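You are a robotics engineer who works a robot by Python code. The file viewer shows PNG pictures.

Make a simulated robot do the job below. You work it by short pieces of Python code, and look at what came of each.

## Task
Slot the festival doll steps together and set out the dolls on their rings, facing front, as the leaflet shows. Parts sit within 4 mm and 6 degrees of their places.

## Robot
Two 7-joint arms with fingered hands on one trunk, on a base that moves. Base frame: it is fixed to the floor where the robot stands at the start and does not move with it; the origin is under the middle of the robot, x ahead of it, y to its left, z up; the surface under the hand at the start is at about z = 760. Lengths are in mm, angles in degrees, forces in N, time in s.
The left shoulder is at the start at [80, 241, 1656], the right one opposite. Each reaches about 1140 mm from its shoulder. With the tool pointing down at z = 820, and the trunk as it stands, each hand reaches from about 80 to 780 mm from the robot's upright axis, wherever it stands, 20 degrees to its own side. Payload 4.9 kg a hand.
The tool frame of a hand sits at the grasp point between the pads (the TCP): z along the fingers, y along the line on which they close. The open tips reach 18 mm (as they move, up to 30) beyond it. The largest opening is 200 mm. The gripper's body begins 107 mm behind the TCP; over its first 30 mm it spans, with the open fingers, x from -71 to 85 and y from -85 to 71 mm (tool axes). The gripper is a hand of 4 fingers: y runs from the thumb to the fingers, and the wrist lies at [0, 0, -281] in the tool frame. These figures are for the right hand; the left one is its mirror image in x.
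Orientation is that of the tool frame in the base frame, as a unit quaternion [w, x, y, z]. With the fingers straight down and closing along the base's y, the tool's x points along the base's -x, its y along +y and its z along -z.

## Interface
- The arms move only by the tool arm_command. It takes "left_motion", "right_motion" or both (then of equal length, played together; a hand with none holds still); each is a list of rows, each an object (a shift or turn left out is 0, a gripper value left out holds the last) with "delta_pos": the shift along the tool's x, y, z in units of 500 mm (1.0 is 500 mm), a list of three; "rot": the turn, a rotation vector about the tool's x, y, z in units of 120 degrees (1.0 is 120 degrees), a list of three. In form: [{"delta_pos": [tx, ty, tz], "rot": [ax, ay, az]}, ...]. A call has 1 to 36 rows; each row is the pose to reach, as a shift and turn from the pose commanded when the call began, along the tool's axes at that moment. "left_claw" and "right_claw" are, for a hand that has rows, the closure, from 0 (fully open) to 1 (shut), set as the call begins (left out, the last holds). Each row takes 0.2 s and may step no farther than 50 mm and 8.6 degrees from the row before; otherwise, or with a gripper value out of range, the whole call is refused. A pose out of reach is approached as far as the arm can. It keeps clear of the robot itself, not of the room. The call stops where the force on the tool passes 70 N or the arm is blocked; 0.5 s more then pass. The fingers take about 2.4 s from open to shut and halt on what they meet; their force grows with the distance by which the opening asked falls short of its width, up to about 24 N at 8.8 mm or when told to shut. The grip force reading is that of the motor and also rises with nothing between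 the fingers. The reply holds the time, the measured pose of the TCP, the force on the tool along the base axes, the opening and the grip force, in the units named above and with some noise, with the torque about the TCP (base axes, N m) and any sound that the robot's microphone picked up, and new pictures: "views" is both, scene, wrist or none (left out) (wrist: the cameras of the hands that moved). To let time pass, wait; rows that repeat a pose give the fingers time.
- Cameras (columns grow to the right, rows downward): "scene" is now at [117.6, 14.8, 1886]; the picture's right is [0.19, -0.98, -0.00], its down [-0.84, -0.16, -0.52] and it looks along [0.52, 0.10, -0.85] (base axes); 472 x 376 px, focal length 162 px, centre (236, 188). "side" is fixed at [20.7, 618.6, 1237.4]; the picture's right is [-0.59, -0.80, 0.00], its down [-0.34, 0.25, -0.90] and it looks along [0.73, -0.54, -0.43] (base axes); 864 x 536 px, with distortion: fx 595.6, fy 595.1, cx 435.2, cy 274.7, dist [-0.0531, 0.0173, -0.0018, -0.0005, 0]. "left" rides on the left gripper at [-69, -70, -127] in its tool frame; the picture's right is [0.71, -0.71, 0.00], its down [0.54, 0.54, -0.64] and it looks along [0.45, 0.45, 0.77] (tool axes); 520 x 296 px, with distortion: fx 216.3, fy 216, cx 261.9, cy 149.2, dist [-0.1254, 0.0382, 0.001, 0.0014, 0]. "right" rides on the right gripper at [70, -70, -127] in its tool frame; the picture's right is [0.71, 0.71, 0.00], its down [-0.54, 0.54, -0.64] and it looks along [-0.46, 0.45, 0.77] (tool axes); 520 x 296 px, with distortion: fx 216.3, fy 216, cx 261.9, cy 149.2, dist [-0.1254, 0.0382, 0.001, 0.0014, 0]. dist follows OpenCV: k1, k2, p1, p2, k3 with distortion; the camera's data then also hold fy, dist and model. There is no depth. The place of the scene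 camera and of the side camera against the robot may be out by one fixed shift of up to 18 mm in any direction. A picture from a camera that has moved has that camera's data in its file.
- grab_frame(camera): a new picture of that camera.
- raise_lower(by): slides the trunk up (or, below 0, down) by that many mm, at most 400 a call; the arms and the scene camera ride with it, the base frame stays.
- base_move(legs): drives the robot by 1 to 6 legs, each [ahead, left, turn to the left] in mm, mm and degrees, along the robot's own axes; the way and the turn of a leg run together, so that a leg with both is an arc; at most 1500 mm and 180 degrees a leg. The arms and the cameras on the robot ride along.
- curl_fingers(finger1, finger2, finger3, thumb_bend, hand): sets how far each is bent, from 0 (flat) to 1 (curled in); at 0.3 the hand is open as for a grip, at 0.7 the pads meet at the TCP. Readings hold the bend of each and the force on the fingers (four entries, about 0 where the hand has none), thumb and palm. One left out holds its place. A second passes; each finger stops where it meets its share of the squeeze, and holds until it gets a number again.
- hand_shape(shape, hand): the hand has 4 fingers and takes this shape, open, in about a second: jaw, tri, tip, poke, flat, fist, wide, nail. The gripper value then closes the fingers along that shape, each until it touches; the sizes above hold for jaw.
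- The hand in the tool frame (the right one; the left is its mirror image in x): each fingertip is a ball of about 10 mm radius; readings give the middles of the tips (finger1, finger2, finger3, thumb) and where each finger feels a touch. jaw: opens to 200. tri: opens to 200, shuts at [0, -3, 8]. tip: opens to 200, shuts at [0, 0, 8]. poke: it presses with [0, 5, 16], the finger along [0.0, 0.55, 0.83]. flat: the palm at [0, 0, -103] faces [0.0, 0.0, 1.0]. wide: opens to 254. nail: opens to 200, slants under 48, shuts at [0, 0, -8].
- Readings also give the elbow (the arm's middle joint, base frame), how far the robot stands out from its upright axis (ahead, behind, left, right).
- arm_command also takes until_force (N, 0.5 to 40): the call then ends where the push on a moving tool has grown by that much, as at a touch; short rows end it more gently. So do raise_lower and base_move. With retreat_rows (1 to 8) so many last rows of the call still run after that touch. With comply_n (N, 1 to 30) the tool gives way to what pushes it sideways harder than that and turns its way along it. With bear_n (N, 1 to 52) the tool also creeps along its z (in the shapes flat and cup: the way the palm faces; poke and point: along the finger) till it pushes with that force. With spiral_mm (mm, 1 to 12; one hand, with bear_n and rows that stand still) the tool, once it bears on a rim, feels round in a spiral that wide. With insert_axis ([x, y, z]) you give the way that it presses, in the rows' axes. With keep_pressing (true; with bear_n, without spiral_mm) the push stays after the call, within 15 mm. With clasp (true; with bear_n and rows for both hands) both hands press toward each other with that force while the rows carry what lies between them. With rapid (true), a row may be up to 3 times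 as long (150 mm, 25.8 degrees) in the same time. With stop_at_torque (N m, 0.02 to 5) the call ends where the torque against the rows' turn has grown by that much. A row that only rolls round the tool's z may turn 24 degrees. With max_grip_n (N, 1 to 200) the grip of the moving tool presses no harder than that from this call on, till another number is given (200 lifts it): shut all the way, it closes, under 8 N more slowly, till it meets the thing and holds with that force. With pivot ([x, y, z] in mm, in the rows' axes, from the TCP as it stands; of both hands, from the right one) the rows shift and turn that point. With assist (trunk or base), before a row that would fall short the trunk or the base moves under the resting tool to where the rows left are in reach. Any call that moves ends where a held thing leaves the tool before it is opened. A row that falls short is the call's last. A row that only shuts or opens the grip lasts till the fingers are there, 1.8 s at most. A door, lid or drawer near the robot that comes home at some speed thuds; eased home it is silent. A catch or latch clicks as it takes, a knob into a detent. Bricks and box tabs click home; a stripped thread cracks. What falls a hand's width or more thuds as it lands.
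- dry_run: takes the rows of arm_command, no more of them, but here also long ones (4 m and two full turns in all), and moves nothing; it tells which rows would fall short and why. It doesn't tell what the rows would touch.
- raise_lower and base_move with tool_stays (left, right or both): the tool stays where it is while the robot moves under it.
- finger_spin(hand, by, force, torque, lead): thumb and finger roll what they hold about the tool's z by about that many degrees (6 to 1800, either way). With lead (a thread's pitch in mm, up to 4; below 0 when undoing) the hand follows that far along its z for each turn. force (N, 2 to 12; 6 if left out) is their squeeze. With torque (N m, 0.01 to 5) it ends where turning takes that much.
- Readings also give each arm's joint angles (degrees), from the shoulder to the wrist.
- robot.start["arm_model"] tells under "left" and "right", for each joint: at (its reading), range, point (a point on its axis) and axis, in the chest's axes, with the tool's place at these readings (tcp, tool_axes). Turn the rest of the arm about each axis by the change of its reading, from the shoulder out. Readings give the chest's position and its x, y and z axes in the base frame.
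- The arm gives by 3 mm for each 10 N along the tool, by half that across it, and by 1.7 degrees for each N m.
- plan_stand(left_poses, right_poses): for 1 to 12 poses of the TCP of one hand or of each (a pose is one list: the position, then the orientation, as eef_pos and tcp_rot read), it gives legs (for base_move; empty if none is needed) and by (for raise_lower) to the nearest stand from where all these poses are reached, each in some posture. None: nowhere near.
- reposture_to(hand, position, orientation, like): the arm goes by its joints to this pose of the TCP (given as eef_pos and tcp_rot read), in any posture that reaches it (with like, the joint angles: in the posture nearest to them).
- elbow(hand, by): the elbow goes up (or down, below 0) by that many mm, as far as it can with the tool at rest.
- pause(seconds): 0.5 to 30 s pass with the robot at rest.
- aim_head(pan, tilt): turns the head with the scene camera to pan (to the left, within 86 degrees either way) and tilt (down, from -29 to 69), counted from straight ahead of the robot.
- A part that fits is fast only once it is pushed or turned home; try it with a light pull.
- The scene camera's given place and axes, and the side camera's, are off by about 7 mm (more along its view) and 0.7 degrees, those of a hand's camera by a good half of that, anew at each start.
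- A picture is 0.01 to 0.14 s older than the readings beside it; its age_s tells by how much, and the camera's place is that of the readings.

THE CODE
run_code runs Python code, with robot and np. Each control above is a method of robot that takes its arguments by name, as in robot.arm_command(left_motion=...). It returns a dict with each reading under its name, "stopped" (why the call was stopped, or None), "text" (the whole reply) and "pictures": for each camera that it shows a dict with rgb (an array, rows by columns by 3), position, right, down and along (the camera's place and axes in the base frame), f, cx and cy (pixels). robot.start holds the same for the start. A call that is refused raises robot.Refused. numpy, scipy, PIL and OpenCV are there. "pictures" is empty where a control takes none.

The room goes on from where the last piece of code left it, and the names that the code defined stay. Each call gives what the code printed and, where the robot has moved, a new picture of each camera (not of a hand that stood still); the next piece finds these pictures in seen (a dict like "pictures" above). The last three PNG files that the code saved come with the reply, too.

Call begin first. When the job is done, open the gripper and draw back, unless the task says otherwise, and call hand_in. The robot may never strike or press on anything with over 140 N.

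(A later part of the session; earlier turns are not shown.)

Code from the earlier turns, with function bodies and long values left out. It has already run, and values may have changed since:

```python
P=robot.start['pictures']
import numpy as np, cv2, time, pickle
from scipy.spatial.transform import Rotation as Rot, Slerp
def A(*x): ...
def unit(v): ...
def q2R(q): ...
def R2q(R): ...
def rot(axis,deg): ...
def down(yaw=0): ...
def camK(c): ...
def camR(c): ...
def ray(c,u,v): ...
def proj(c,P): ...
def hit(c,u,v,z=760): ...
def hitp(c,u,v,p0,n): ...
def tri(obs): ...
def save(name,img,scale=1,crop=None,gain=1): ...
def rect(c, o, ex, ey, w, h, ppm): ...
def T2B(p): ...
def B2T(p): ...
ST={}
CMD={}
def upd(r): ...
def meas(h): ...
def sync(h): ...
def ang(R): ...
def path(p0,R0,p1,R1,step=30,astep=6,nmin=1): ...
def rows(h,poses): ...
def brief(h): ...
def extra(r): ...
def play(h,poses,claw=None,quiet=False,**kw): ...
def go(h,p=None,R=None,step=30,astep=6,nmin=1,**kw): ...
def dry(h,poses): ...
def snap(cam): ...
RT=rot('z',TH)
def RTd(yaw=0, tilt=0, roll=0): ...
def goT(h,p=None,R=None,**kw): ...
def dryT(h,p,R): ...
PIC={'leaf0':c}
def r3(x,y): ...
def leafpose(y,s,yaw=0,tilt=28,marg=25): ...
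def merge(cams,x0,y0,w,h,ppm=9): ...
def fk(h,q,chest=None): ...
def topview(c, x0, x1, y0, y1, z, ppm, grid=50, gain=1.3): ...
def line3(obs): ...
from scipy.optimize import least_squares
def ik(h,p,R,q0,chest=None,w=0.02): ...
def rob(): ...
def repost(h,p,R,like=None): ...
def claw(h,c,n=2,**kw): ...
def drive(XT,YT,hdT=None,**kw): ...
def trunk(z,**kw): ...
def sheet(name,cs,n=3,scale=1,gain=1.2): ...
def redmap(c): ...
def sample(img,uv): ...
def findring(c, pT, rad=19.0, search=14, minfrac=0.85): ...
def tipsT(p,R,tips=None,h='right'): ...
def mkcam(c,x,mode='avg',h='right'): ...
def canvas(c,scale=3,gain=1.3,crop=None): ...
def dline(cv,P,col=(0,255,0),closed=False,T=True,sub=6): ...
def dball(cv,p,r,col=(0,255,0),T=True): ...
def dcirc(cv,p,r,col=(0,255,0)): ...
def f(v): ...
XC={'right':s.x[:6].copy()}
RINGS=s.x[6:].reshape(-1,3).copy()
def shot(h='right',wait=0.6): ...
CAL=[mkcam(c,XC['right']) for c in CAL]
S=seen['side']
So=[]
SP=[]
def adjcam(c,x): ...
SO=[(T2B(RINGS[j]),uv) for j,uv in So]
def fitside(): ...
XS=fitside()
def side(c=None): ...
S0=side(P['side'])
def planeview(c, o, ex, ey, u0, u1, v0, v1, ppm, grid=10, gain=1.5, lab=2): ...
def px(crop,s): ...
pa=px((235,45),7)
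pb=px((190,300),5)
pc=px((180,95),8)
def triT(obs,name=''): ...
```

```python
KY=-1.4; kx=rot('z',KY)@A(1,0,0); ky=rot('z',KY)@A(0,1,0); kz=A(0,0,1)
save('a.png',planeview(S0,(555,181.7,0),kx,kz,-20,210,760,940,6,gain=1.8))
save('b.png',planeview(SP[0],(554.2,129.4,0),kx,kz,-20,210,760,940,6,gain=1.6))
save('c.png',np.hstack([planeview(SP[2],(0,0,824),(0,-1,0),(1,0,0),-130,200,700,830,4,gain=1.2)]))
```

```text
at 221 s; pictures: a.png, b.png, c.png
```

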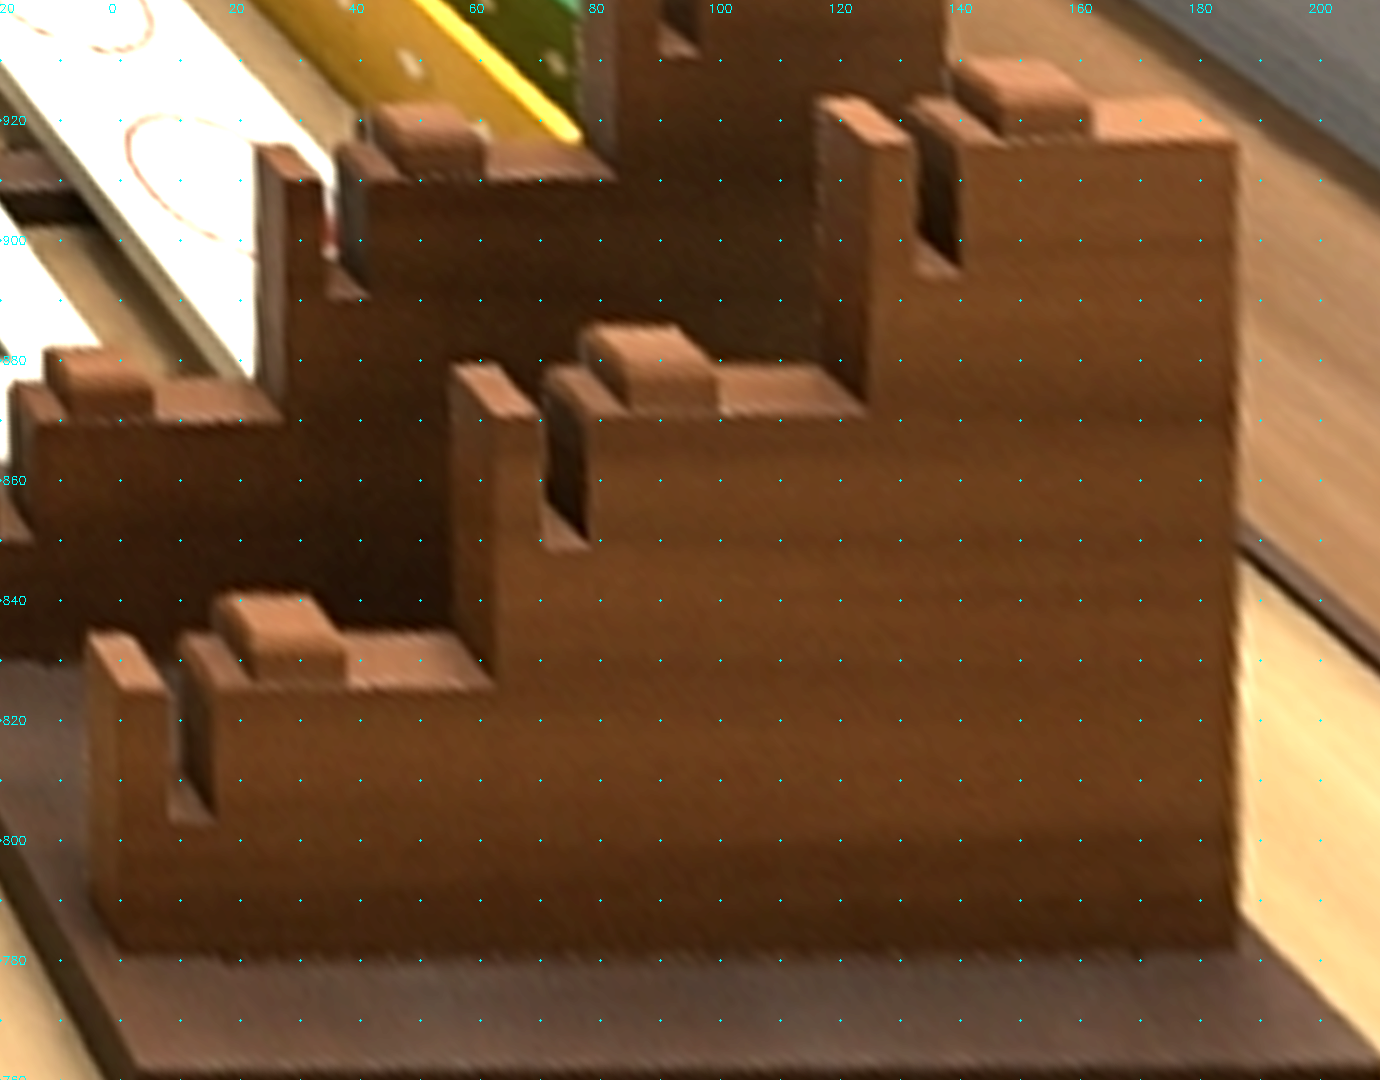

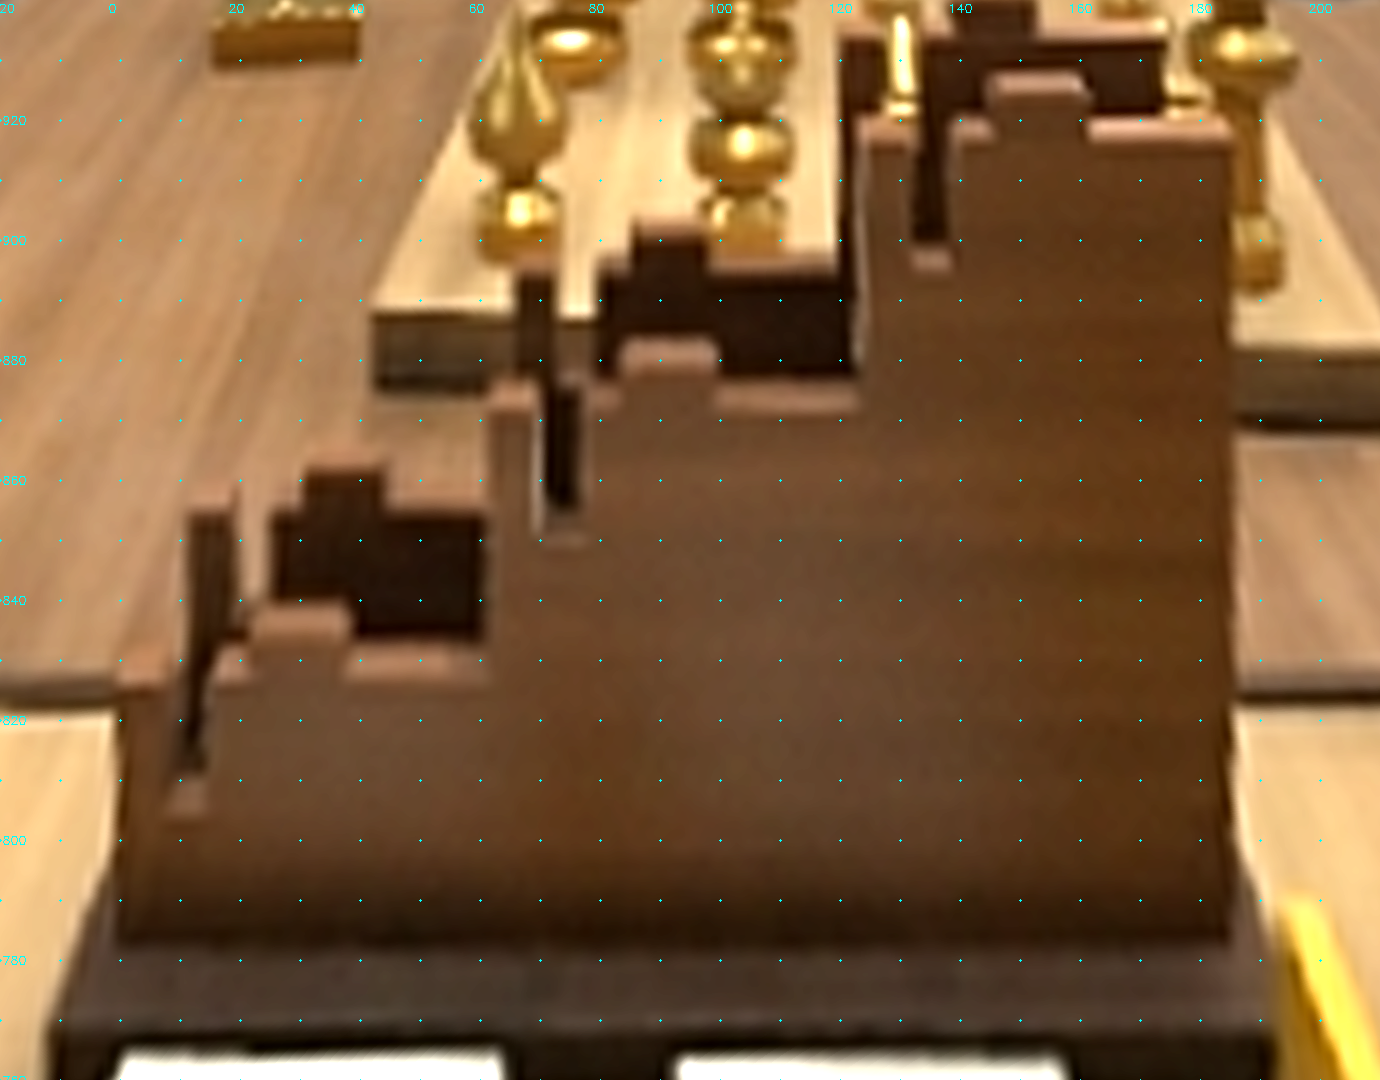

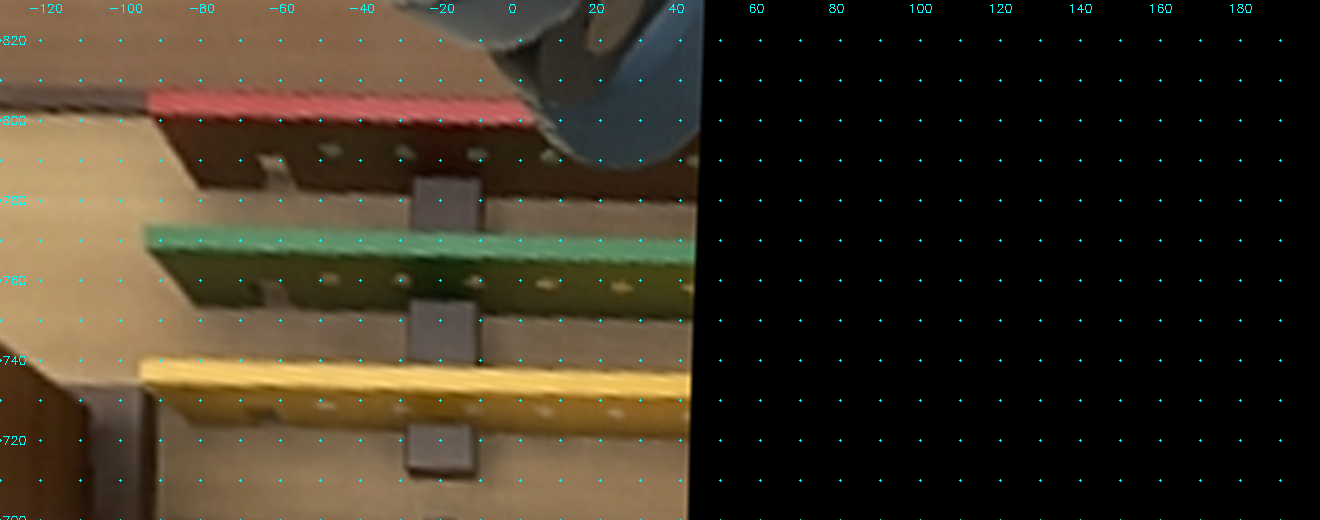

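```python
BP=[]
goT('right',(540,130,1010),quiet=True)
for p,yaw,tilt,roll in [((700,-130,1010),-90,0,0),((740,-250,930),-135,0,0),((770,-330,880),-135,0,0),((770,-450,880),-135,0,0),((770,-450,880),-90,0,0),((750,-450,880),-45,0,0),((760,-450,880),0,0,0),((770,-480,880),45,0,0)]:
    R=RTd(yaw,tilt,roll)
    t=dryT('right',p,R)
    if 'every row' not in t: print(t); continue
    goT('right',p,R,astep=8,quiet=True); BP.append(shot()); print(brief('right'))
sheet('a.png',BP,3,1,1.3)
```

```text
right t=225.6 T=[ 701.15 -129.76 1011.2 ] F_T=[-0.09  0.05  0.2 ] w=200.0 gf=0.0 J=[33.8, 77.4, -125.2, 89.5, 75.1, -55.4, 76.4] elbT=[ 583.64 -447.48 1535.7 ] stop=None
right t=227.9 T=[ 739.95 -248.92  932.  ] F_T=[-0.3   0.72 -0.3 ] w=200.0 gf=0.1 J=[43.1, 69.5, -125.9, 77.5, 73.4, -52.2, 103.9] elbT=[ 537.21 -502.64 1474.8 ] stop=None
right t=229.8 T=[ 770.17 -330.34  881.4 ] F_T=[0.11 0.62 0.  ] w=200.0 gf=0.1 J=[45.2, 64.6, -125.6, 63.3, 78.6, -48.4, 87.8] elbT=[ 514.77 -503.51 1444.2 ] stop=None
right t=232.0 T=[ 770.33 -448.89  880.5 ] F_T=[ 0.08 -0.27  0.9 ] w=200.0 gf=0.0 J=[54.2, 65.0, -126.1, 59.9, 82.3, -47.5, 74.0] elbT=[ 484.26 -557.05 1445.5 ] stop=None
right t=234.9 T=[ 770.95 -449.    880.8 ] F_T=[0.28 0.31 0.1 ] w=200.0 gf=0.0 J=[54.5, 64.7, -125.3, 59.9, 81.8, -48.0, 28.9] elbT=[ 480.69 -558.66 1444.1 ] stop=None
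right t=237.1 T=[ 751.17 -447.43  881.  ] F_T=[ 0.26 -0.14  0.2 ] w=200.0 gf=0.0 J=[57.5, 65.0, -126.1, 64.9, 78.1, -48.2, -12.5] elbT=[ 465.98 -576.32 1445.3 ] stop=None
right t=239.4 T=[ 760.41 -448.15  883.  ] F_T=[ 0.39 -0.55  0.6 ] w=200.0 gf=0.1 J=[56.1, 64.4, -125.0, 62.3, 79.0, -49.0, -59.5] elbT=[ 473.07 -568.09 1441.5 ] stop=None
right t=241.6 T=[ 770.03 -478.63  882.  ] F_T=[0.94 0.07 0.7 ] w=200.0 gf=0.2 J=[56.0, 65.2, -126.0, 58.4, 84.2, -47.5, -109.9] elbT=[ 476.99 -568.81 1446.7 ] stop=None
at 242 s; pictures: scene, right, side, a.png
```

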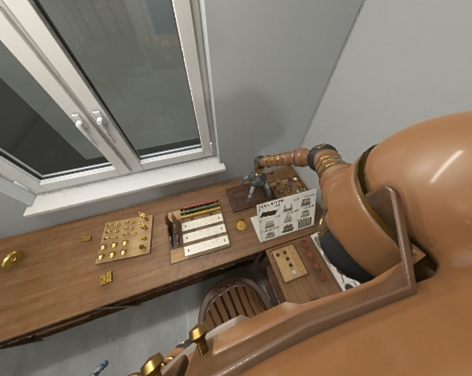

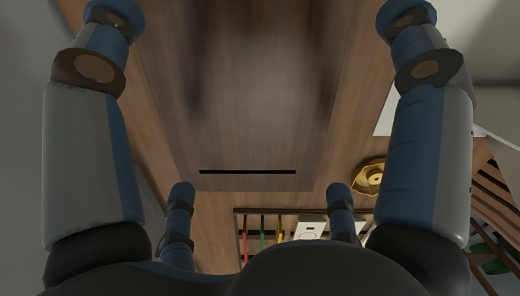

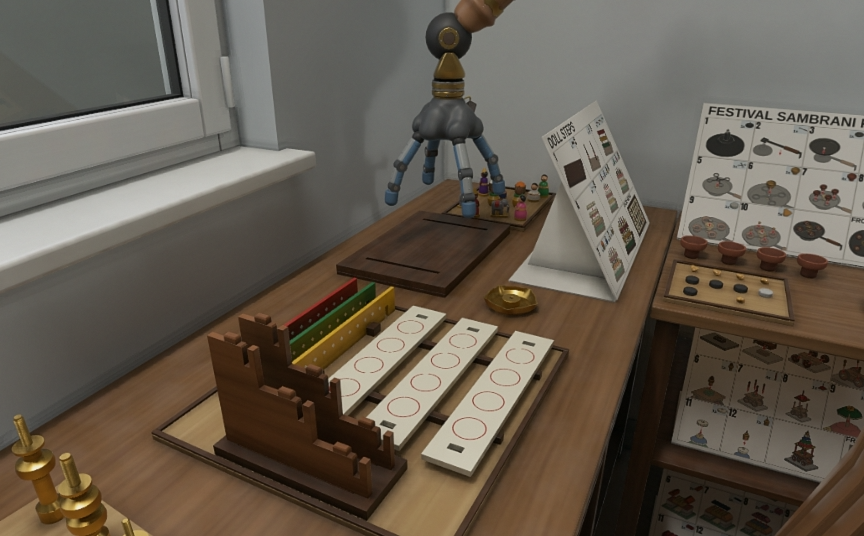

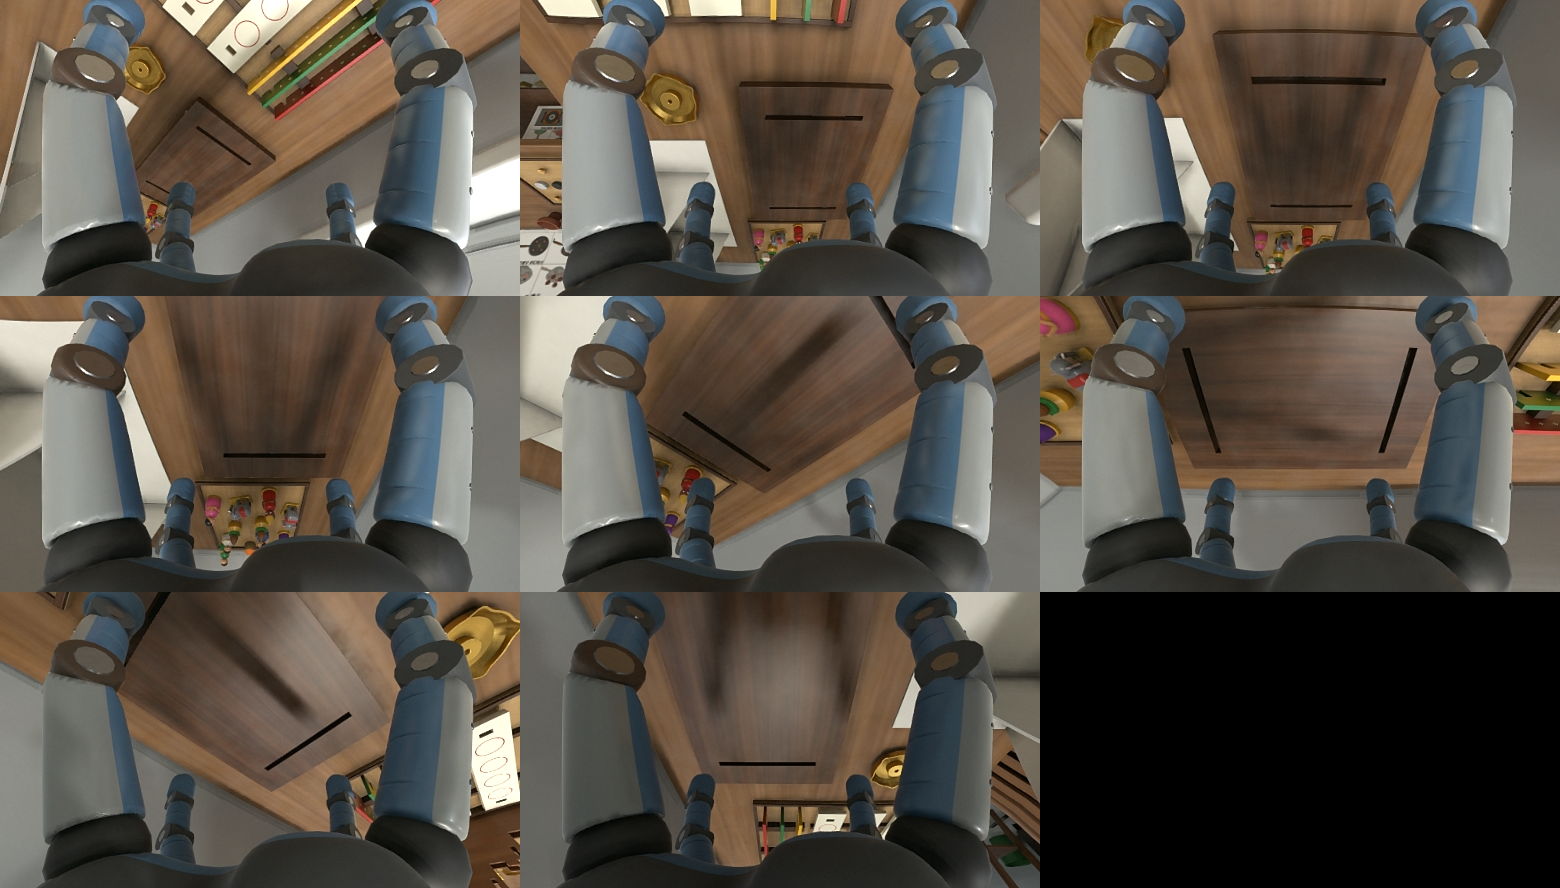

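```python
def tv(c,x0,x1,y0,y1,z,ppm,grid=10,gain=1.5,lab=2):
    # u=-Y to the right, v=X upward
    return planeview(c,(0,0,z),(0,-1,0),(1,0,0),-y1,-y0,x0,x1,ppm,grid,gain,lab)
save('a.png',np.hstack([tv(c,660,900,-375,-275,777,4,gain=2) for c in (BP[2],BP[5],BP[7],S0)]))
save('b.png',np.hstack([tv(c,660,900,-630,-530,777,4,gain=2) for c in (BP[3],BP[5],BP[4],S0)]))
```

```text
at 242 s; pictures: a.png, b.png
```

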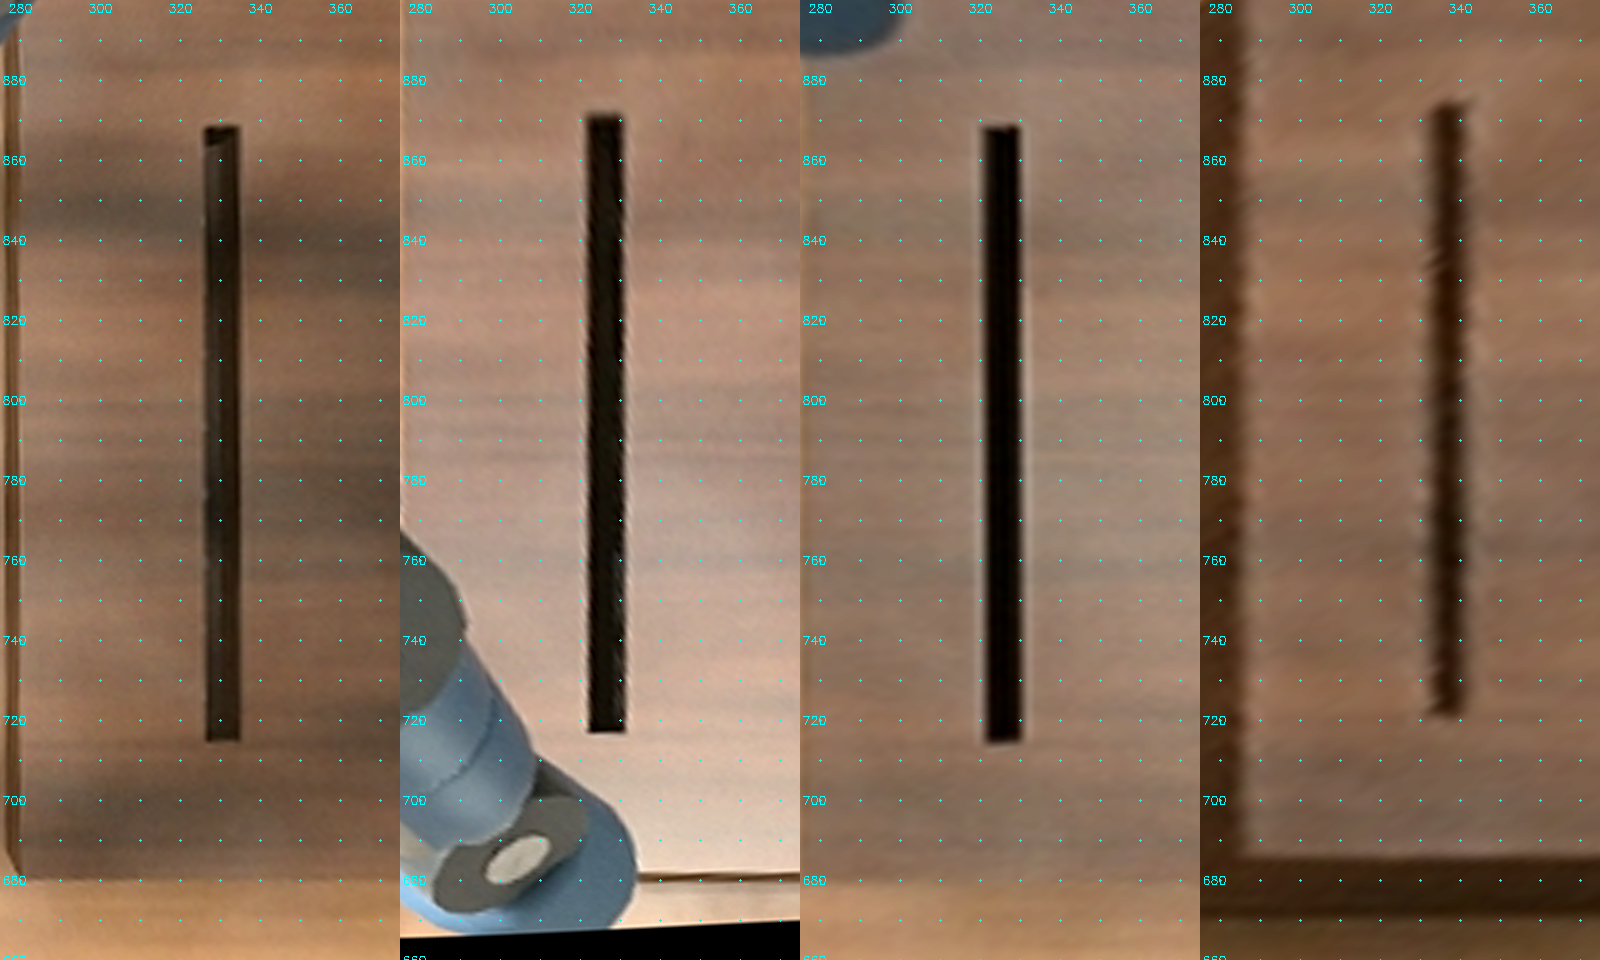

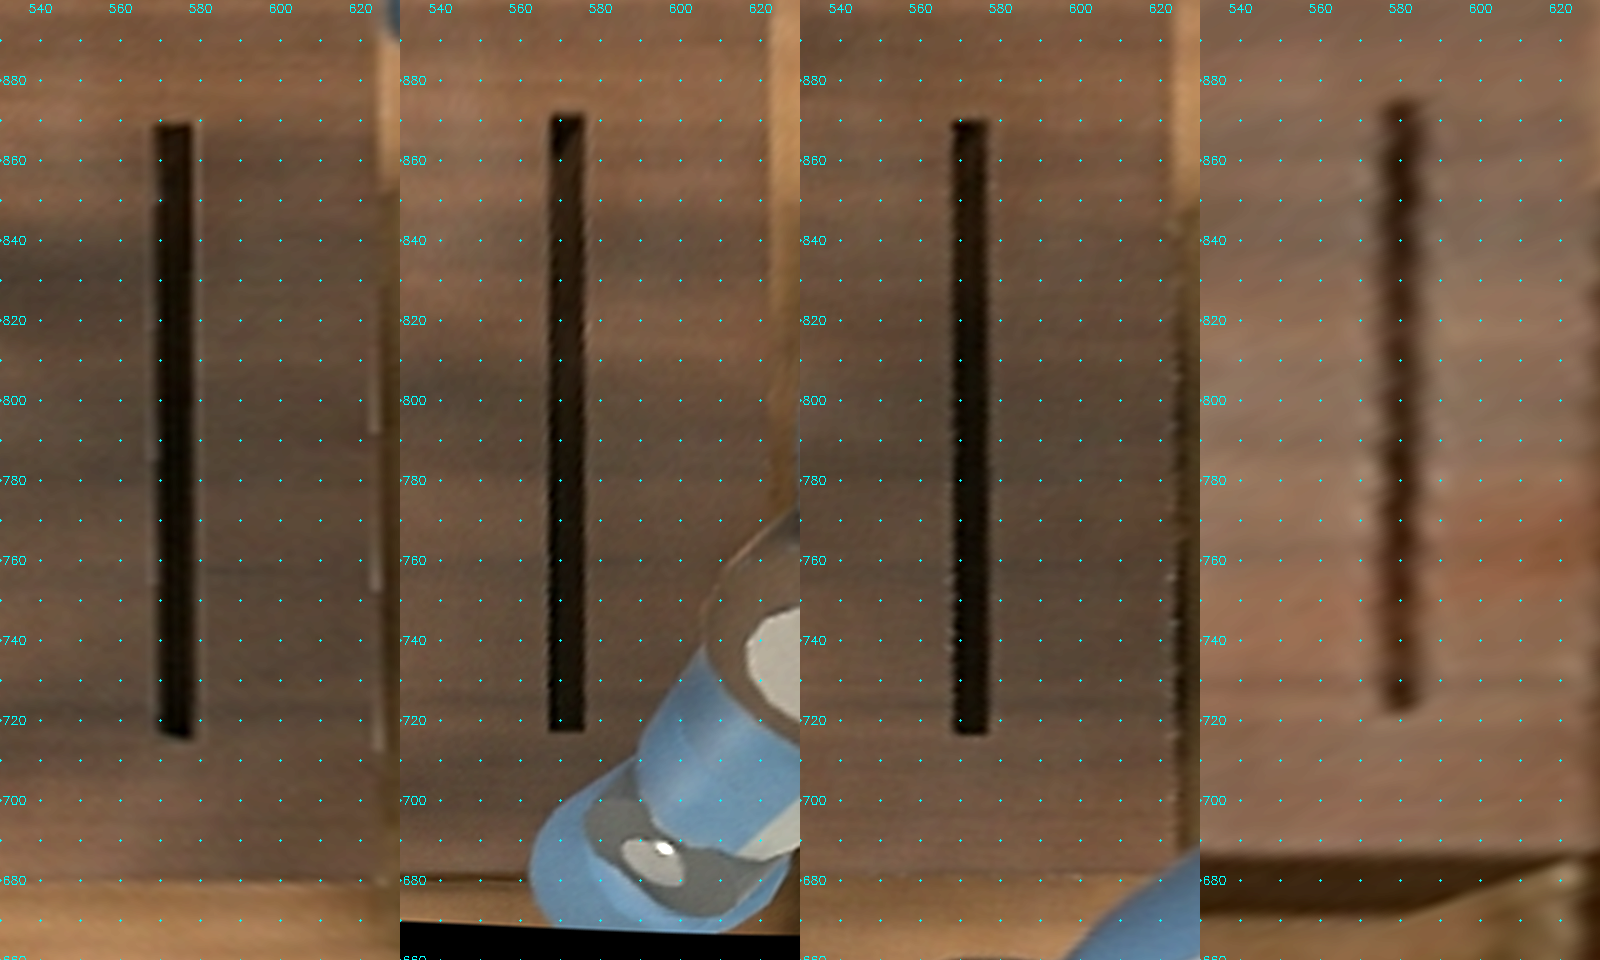

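```python
lib8=r'''
def lumimg(c): return c['rgb'].astype(np.float32).mean(2)
def edgeobs(c,segs,img,search=4,n=None,pol=None,ming=3.0):
    # segs: (N,2,3) table frame. returns list of (seg index,t,edge pixel,normal,strength)
    out=[]; s=np.arange(-search,search+.01,0.25)
    for k,(a,b) in enumerate(segs):
        ua,ub=proj(c,T2B(a)),proj(c,T2B(b)); L=np.linalg.norm(ub-ua)
        if not np.isfinite(L) or L<3: continue
        m=int(np.clip(L/3,2,30)); ts=np.linspace(0,1,m+2)[1:-1] if L<12 else np.linspace(2/L,1-2/L,m)
        Pw=(a+np.outer(ts,b-a))@RT.T; uv=proj(c,Pw); d=proj(c,Pw+T2B(b-a)*1e-3)-uv; d/=np.linalg.norm(d,axis=1)[:,None]
        nn=np.c_[-d[:,1],d[:,0]]
        G=uv[:,None]+nn[:,None]*s[None,:,None]
        v=np.mean([sample(img,G+d[:,None]*q) for q in(-0.7,0,0.7)],0)
        g=v[:,4:]-v[:,:-4]; ss=s[2:-2]
        for i in range(len(ts)):
            gi=g[i]
            if not np.isfinite(gi).all(): continue
            if pol is not None and pol[k] is not None:
                # pol[k]: a 3D vector that points to the brighter side
                sg=np.sign((proj(c,Pw[i]+T2B(pol[k])*0.5)-uv[i])@nn[i]); gi=gi*sg
            else: gi=abs(gi)
            j=np.argmax(gi)
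            if j<2 or j>len(gi)-3 or gi[j]<ming: continue
            w=np.clip(gi-0.5*gi[j],0,None)*(abs(ss-ss[j])<1.3)
            out.append((k,ts[i],uv[i]+nn[i]*(w@ss/w.sum()),nn[i],gi[j]))
    return out
def edgefit(model,x0,cams,imgf=lumimg,searches=(5,3,2),prior=None,ming=3.0,verbose=True):
    # model(x,cam index) -> segs,pol
    x=A(x0); ims=[imgf(c) for c in cams]
    for se in searches:
        O=[]
        for i,c in enumerate(cams):
            sg,pol=model(x,i); o=edgeobs(c,A(sg),ims[i],se,pol=pol,ming=ming)
            O.append(None if not o else (np.array([e[0] for e in o]),A([e[1] for e in o]),A([e[2] for e in o]),A([e[3] for e in o])))
        def res(x):
            r=[]
            for i,(c,o) in enumerate(zip(cams,O)):
                if o is None: r.append(np.zeros(0)); continue
                sg=A(model(x,i)[0])[o[0]]; Pw=(sg[:,0]+(sg[:,1]-sg[:,0])*o[1][:,None])@RT.T
                r.append(((proj(c,Pw)-o[2])*o[3]).sum(1))
            return r
        def f(x_):
            r=np.concatenate(res(x_))
            return r if prior is None else np.r_[r,(x_-A(x0))/A(prior)*0.5]
        s=least_squares(f,x,loss='cauchy',f_scale=0.6); x=s.x
    if verbose: print('fit',x,[(len(r),round(float(np.median(abs(r))),2)) for r in res(x) if len(r)])
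    return x
def rectsegs(cx,cy,z,yaw,lx,ly,inward):
    R=rot('z',yaw); C=[A(cx,cy,z)+R@A(sx*lx/2,sy*ly/2,0) for sx,sy in[(-1,-1),(1,-1),(1,1),(-1,1)]]
    N=[R@A(v) for v in[(0,-1,0),(1,0,0),(0,1,0),(-1,0,0)]]
    return [(C[i],C[(i+1)%4]) for i in range(4)],[(-n if inward else n) for n in N]
'''
open('lib8.py','w').write(lib8); exec(lib8)
def slotmodel(x,i=0):
    cx,cy,z,yaw,L,W,D=x; sg=[];pl=[]
    for s_ in(-1,1):
        o_=A(cx,cy,0)+rot('z',yaw)@A(0,s_*D/2,0); a,b=rectsegs(o_[0],o_[1],z,yaw,L,W,False); sg+=a; pl+=b
    return sg,pl
xb=edgefit(slotmodel,[791,-449,781,0,152,9,241],BP[1:])
for c in BP[1:]+[S0]:
    edgefit(lambda x,i:slotmodel(np.r_[x[:2],xb[2],x[2],xb[4:]]),[xb[0],xb[1],xb[3]],[c])
# sill and wall
save('a.png',BP[0],3,gain=1.2); save('b.png',S0,2,(0,60,700,330),gain=1.3)
```

```text
fit [ 791.57 -449.3   781.12    0.08  151.33    8.71  240.72] [(105, 0.42), (117, 0.17), (64, 0.13), (91, 0.26), (128, 0.23), (94, 0.18), (64, 0.5)]
fit [ 792.16 -450.13    0.17] [(107, 0.25)]
fit [ 791.58 -449.17    0.1 ] [(118, 0.12)]
fit [ 791.44 -449.43    0.28] [(64, 0.1)]
fit [ 791.7  -449.14   -0.06] [(91, 0.17)]
fit [ 791.6  -448.98    0.07] [(128, 0.11)]
fit [ 791.63 -449.55    0.05] [(94, 0.27)]
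fit [ 791.5  -450.46    0.24] [(64, 0.06)]
fit [ 793.34 -449.28    0.  ] [(90, 0.07)]
at 242 s; pictures: a.png, b.png
```

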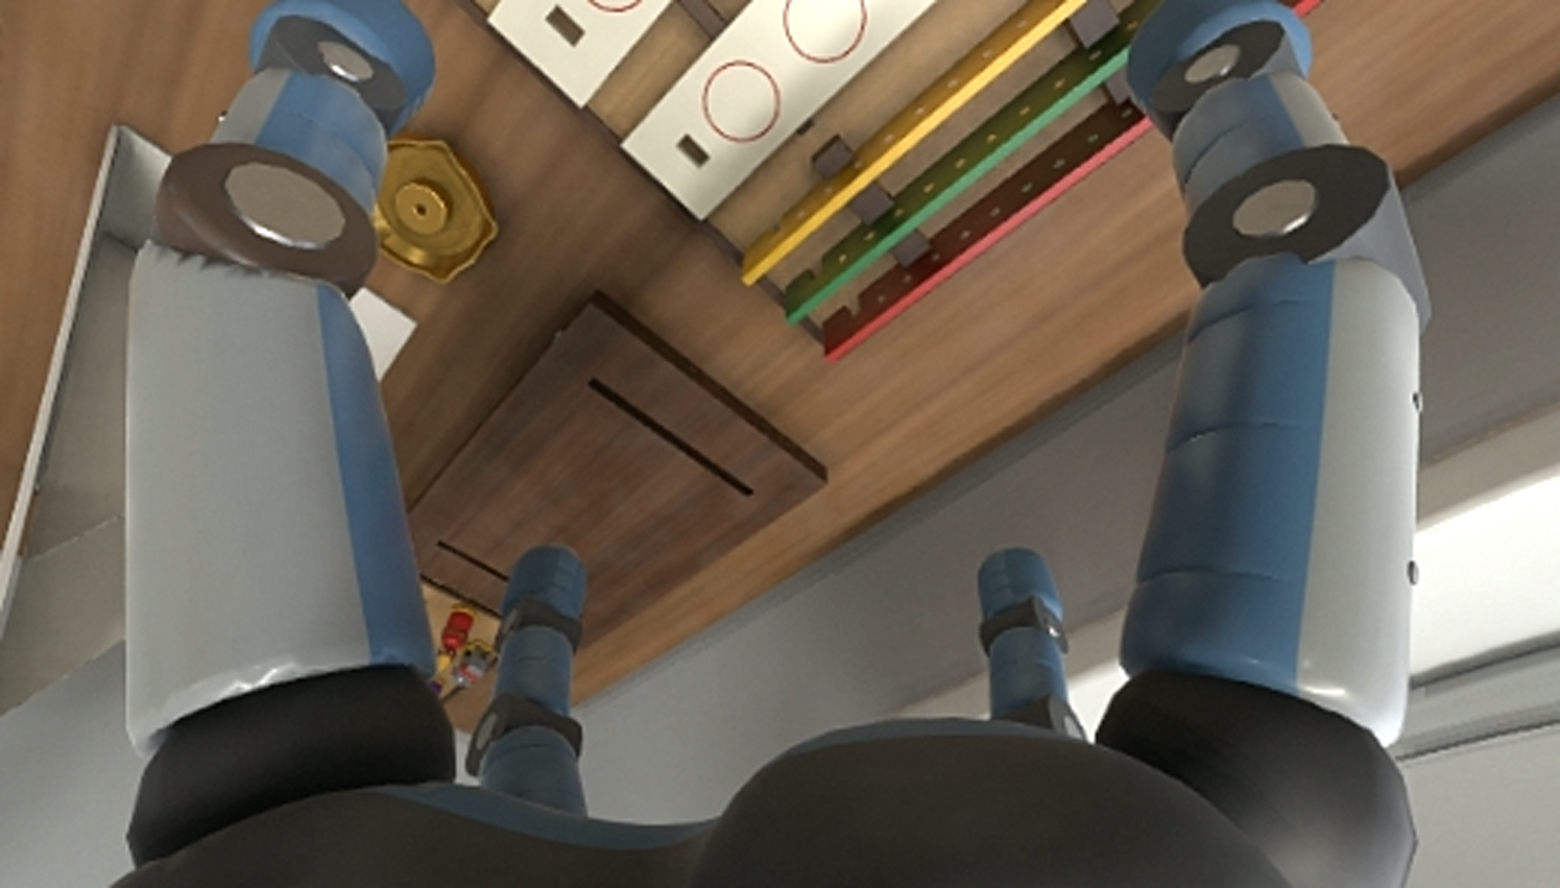

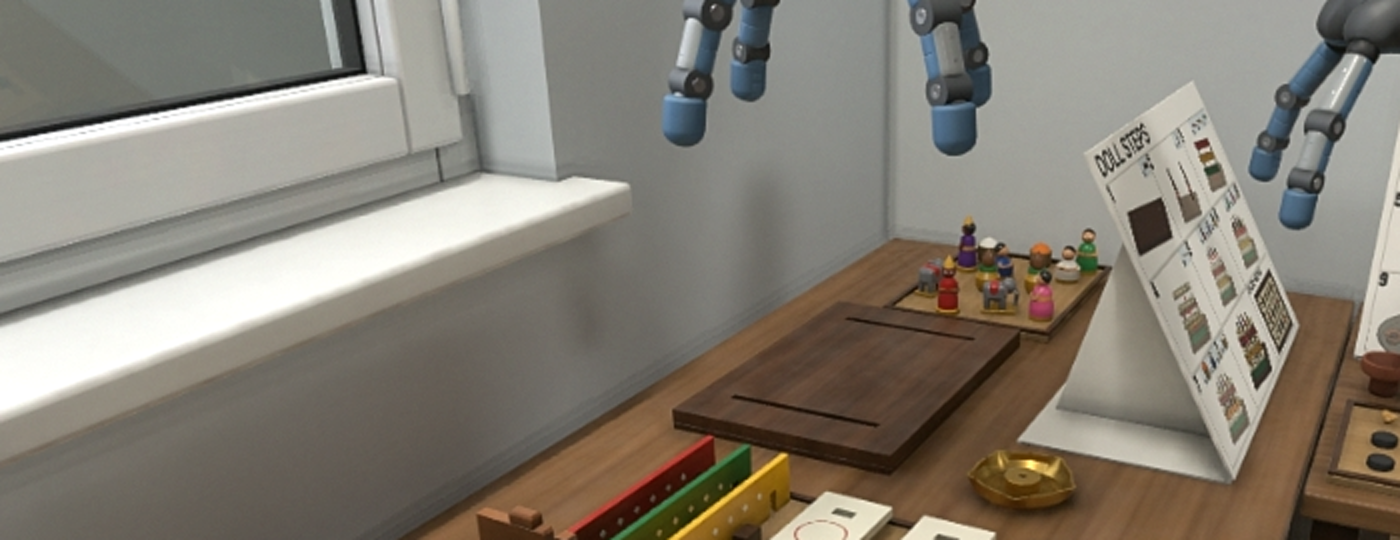

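```python
# refit the side camera with the slots too
S0raw=P['side']
sg,pl=slotmodel(xb); eo=edgeobs(S0,A(sg),lumimg(S0),3,pol=pl)
def f(x):
    c=adjcam(S0raw,x); sg_=A(sg)
    r=[(proj(c,T2B(sg_[k,0]+(sg_[k,1]-sg_[k,0])*t))-uv)@n*0.5 for k,t,uv,n,g in eo]
    return np.r_[np.concatenate([proj(c,p)-uv for p,uv in SO])/0.3,A(r)/0.3,x[:3]/12,x[3:]/0.7]
s=least_squares(f,XS,loss='soft_l1'); XS=s.x; print(XS,s.fun[:22].std()*.3); S0=side(S0raw)
edgefit(lambda x,i:slotmodel(np.r_[x[:2],xb[2],x[2],xb[4:]]),[xb[0],xb[1],xb[3]],[S0])
p2=px((0,60),2); p3=px((0,0),3)
triT([(S0,*p2(632,211)),(BP[0],*p3(917,714))],'sill low corner')
triT([(S0,*p2(672,427)),(BP[0],*p3(826,470))],'base foot far left')
triT([(S0,*p2(892,472)),(BP[0],*p3(598,290))],'base foot near left')
print('table corner',B2T(hit(S0,*p2(893,239),765)))
print('wall at sill',B2T(hitp(S0,*p2(565,177),T2B([0,-290,0]),T2B([0,1,0]))))
print('table back',[B2T(hit(BP[0],*p3(*uv),765)) for uv in [(1170,343),(700,628)]])
save('a.png',BP[1],3,gain=1.3); save('b.png',BP[3],3,gain=1.3)
```

```text
[-3.26  8.26 -9.68  0.17  0.14 -0.12] 0.05396075490081148
fit [ 793.79 -449.27    0.  ] [(90, 0.07)]
sill low corner [ 896.74 -230.17  982.74] [[-2.0, -2.5], [-2.0, -2.9]]
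base foot far left [ 906.22 -282.6   760.13] [[0.4, 0.2], [0.3, 0.2]]
base foot near left [ 682.11 -279.62  764.53] [[-0.7, 0.1], [-0.6, -0.1]]
table corner [ 976.22 -930.42  765.  ]
wall at sill [1008.85 -290.    982.81]
table back [array([981.29, -27.33, 765.  ]), array([ 975.2 , -519.32,  765.  ])]
at 242 s; pictures: a.png, b.png
```

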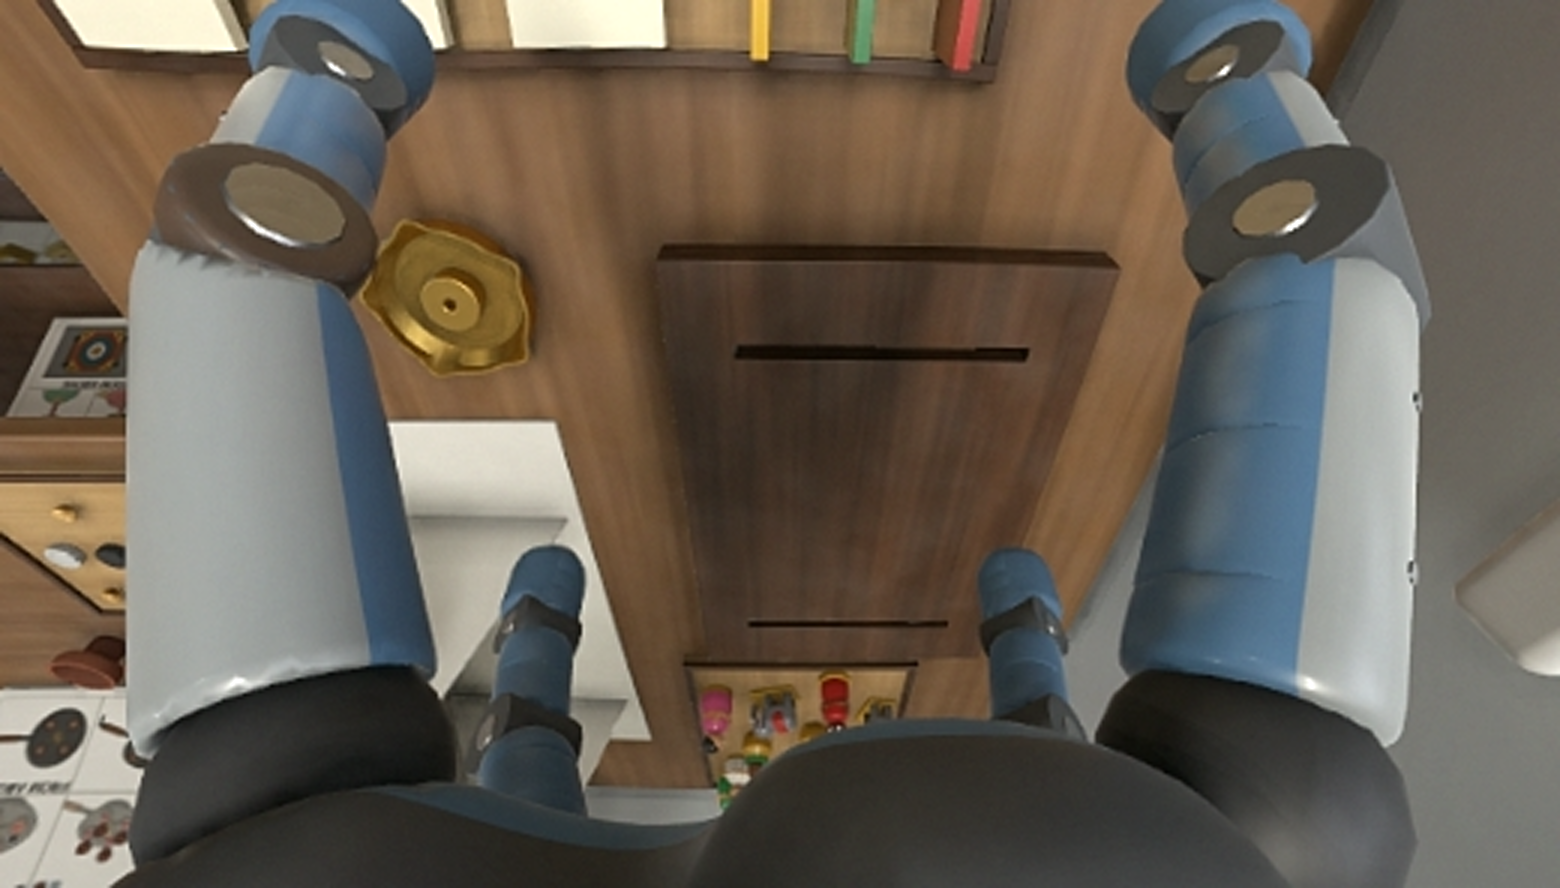

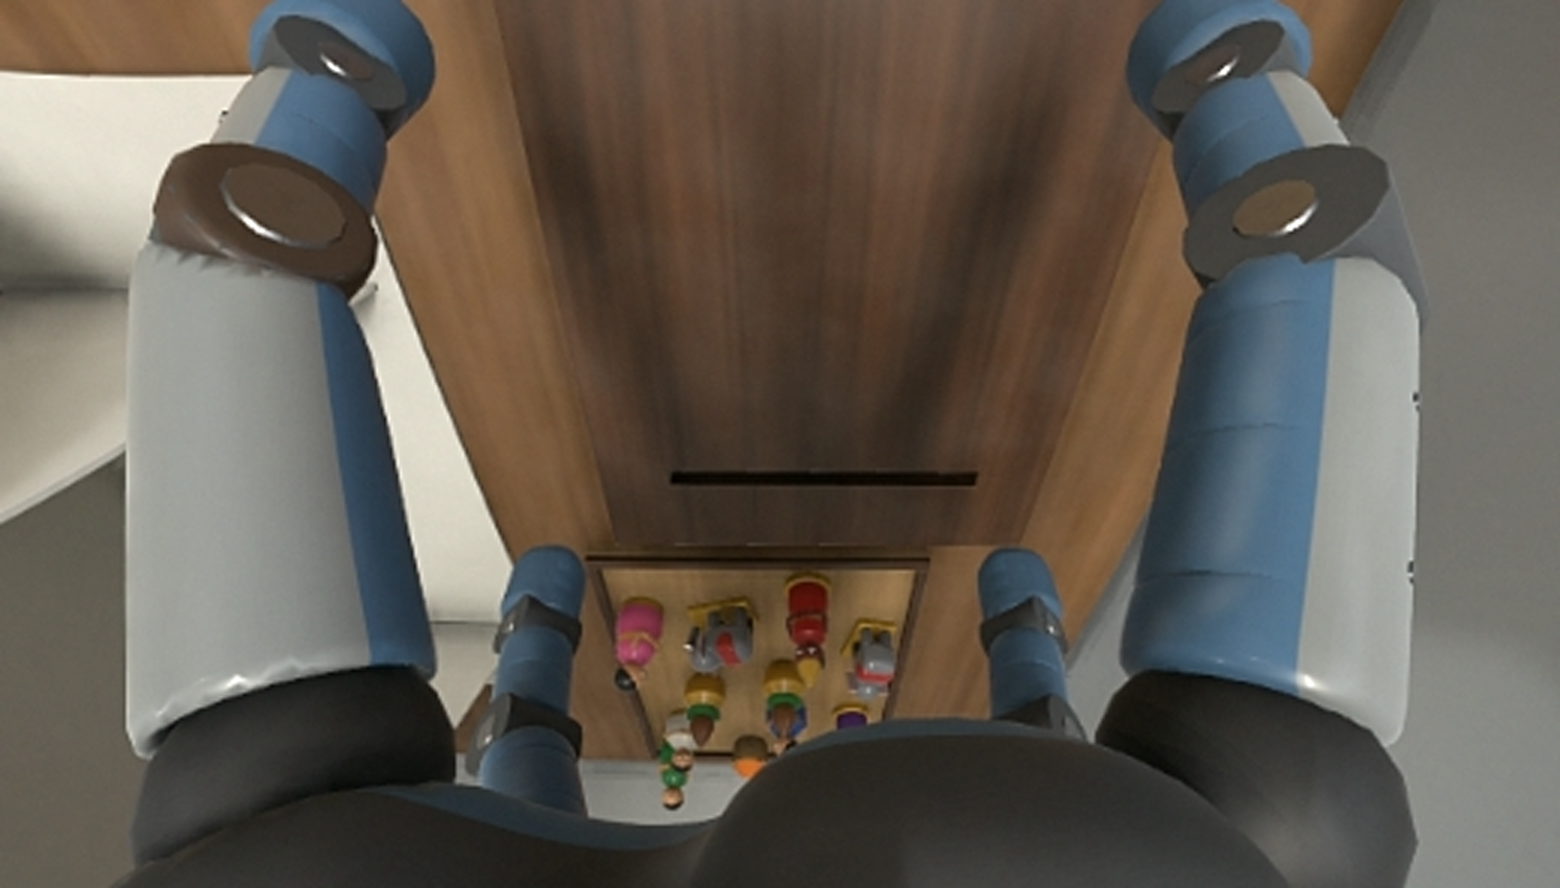

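```python
triT([(S0,*p2(632,211)),(BP[1],*p3(1455,592))],'sill low corner')
triT([(S0,*p2(630,184)),(BP[1],*p3(1522,672))],'sill top corner')
triT([(S0,*p2(1017,441)),(BP[1],*p3(556,422))],'leaf foot')
c1c=dict(PIC['leaf0']); 
def fixold(c):
    d=dict(c); Rc=camR(c); x=XC['right']; d['position']=c['position']+Rc@x[:3]; d['right'],d['down'],d['along']=(Rc@Rot.from_rotvec(np.radians(x[3:6])).as_matrix()).T; return d
triT([(S0,*p2(1194,82)),(fixold(c1c),*r3(1165,230))],'leaf TR')
triT([(S0,*p2(1085,152)),(fixold(P['right']),*r3(727,72))],'leaf TL?')
triT([(S0,*p2(1230,480)),(fixold(c1c),*r3(358,808))],'leaf BL')
print(B2T(hitp(S0,*p2(1085,152),T2B([0,-399,0]),T2B([0,1,0]))))
print('wall corner',B2T(hitp(S0,*p2(890,100),T2B([990,0,0]),T2B([1,0,0]))))
print('table right end',[B2T(hit(BP[3],*p3(*uv),765)) for uv in [(590,758),(645,758)]])
```

```text
sill low corner [ 942.4  -295.98  957.47] [[0.2, 0.2], [0.7, 0.3]]
sill top corner [ 946.93 -302.09  979.75] [[0.1, 0.2], [0.7, 0.5]]
leaf foot [ 605.89 -389.78  763.21] [[0.4, -0.4], [0.3, -0.4]]
leaf TR [ 562.41 -808.01 1029.69] [[0.1, -1.9], [0.8, -2.5]]
leaf TL? [ 561.69 -384.7  1025.05] [[0.6, 2.3], [-0.4, 2.7]]
leaf BL [ 413.82 -387.94  764.65] [[1.4, 1.0], [-0.8, 1.9]]
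[ 566.86 -399.   1025.48]
wall corner [ 990.   -946.25  952.28]
table right end [array([ 596.13, -944.74,  765.  ]), array([ 648.06, -940.59,  765.  ])]
at 242 s; pictures: none, as the robot has not moved
```

```python
pf=px((400,0),1.5)
for nm,pts in [('jaw .7 f3',[(122,145),(98,218),(115,268),(135,292)]),('jaw .7 f1',[(280,152),(291,242),(262,291),(241,311)]),('jaw 1 f3',[(122,550-405),(131,630-405),(160,692-405)]),('jaw 1 f1',[(280,557-405),(258,645-405),(226,690-405),(205,712-405)]),('tip f3',[(545-420,145),(485-420,194),(453-420,229),(438-420,249)]),('cam',[(350,85),(330,113),(330,58),(270,62),(232,42),(292,140),(110,130)])]:
    print(nm,[np.round((B2T(hitp(S0,*pf(*uv),T2B([0,-100,0]),T2B([0,1,0])))-A(499.5,-100,1021))[[0,2]]).tolist() for uv in pts])
sv=snap('side'); save('a.png',sv,5,(370,0,530,240),gain=1.3)
```

```text
jaw .7 f3 [[60.0, 106.0], [78.0, 49.0], [62.0, 10.0], [44.0, -7.0]]
jaw .7 f1 [[-59.0, 109.0], [-73.0, 47.0], [-56.0, 8.0], [-42.0, -10.0]]
jaw 1 f3 [[60.0, 106.0], [50.0, 46.0], [24.0, -0.0]]
jaw 1 f1 [[-59.0, 109.0], [-49.0, 46.0], [-28.0, 9.0], [-13.0, -11.0]]
tip f3 [[57.0, 106.0], [106.0, 65.0], [135.0, 34.0], [149.0, 16.0]]
cam [[-101.0, 156.0], [-90.0, 137.0], [-86.0, 172.0], [-46.0, 168.0], [-19.0, 180.0], [-66.0, 118.0], [70.0, 116.0]]
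at 242 s; pictures: a.png
```

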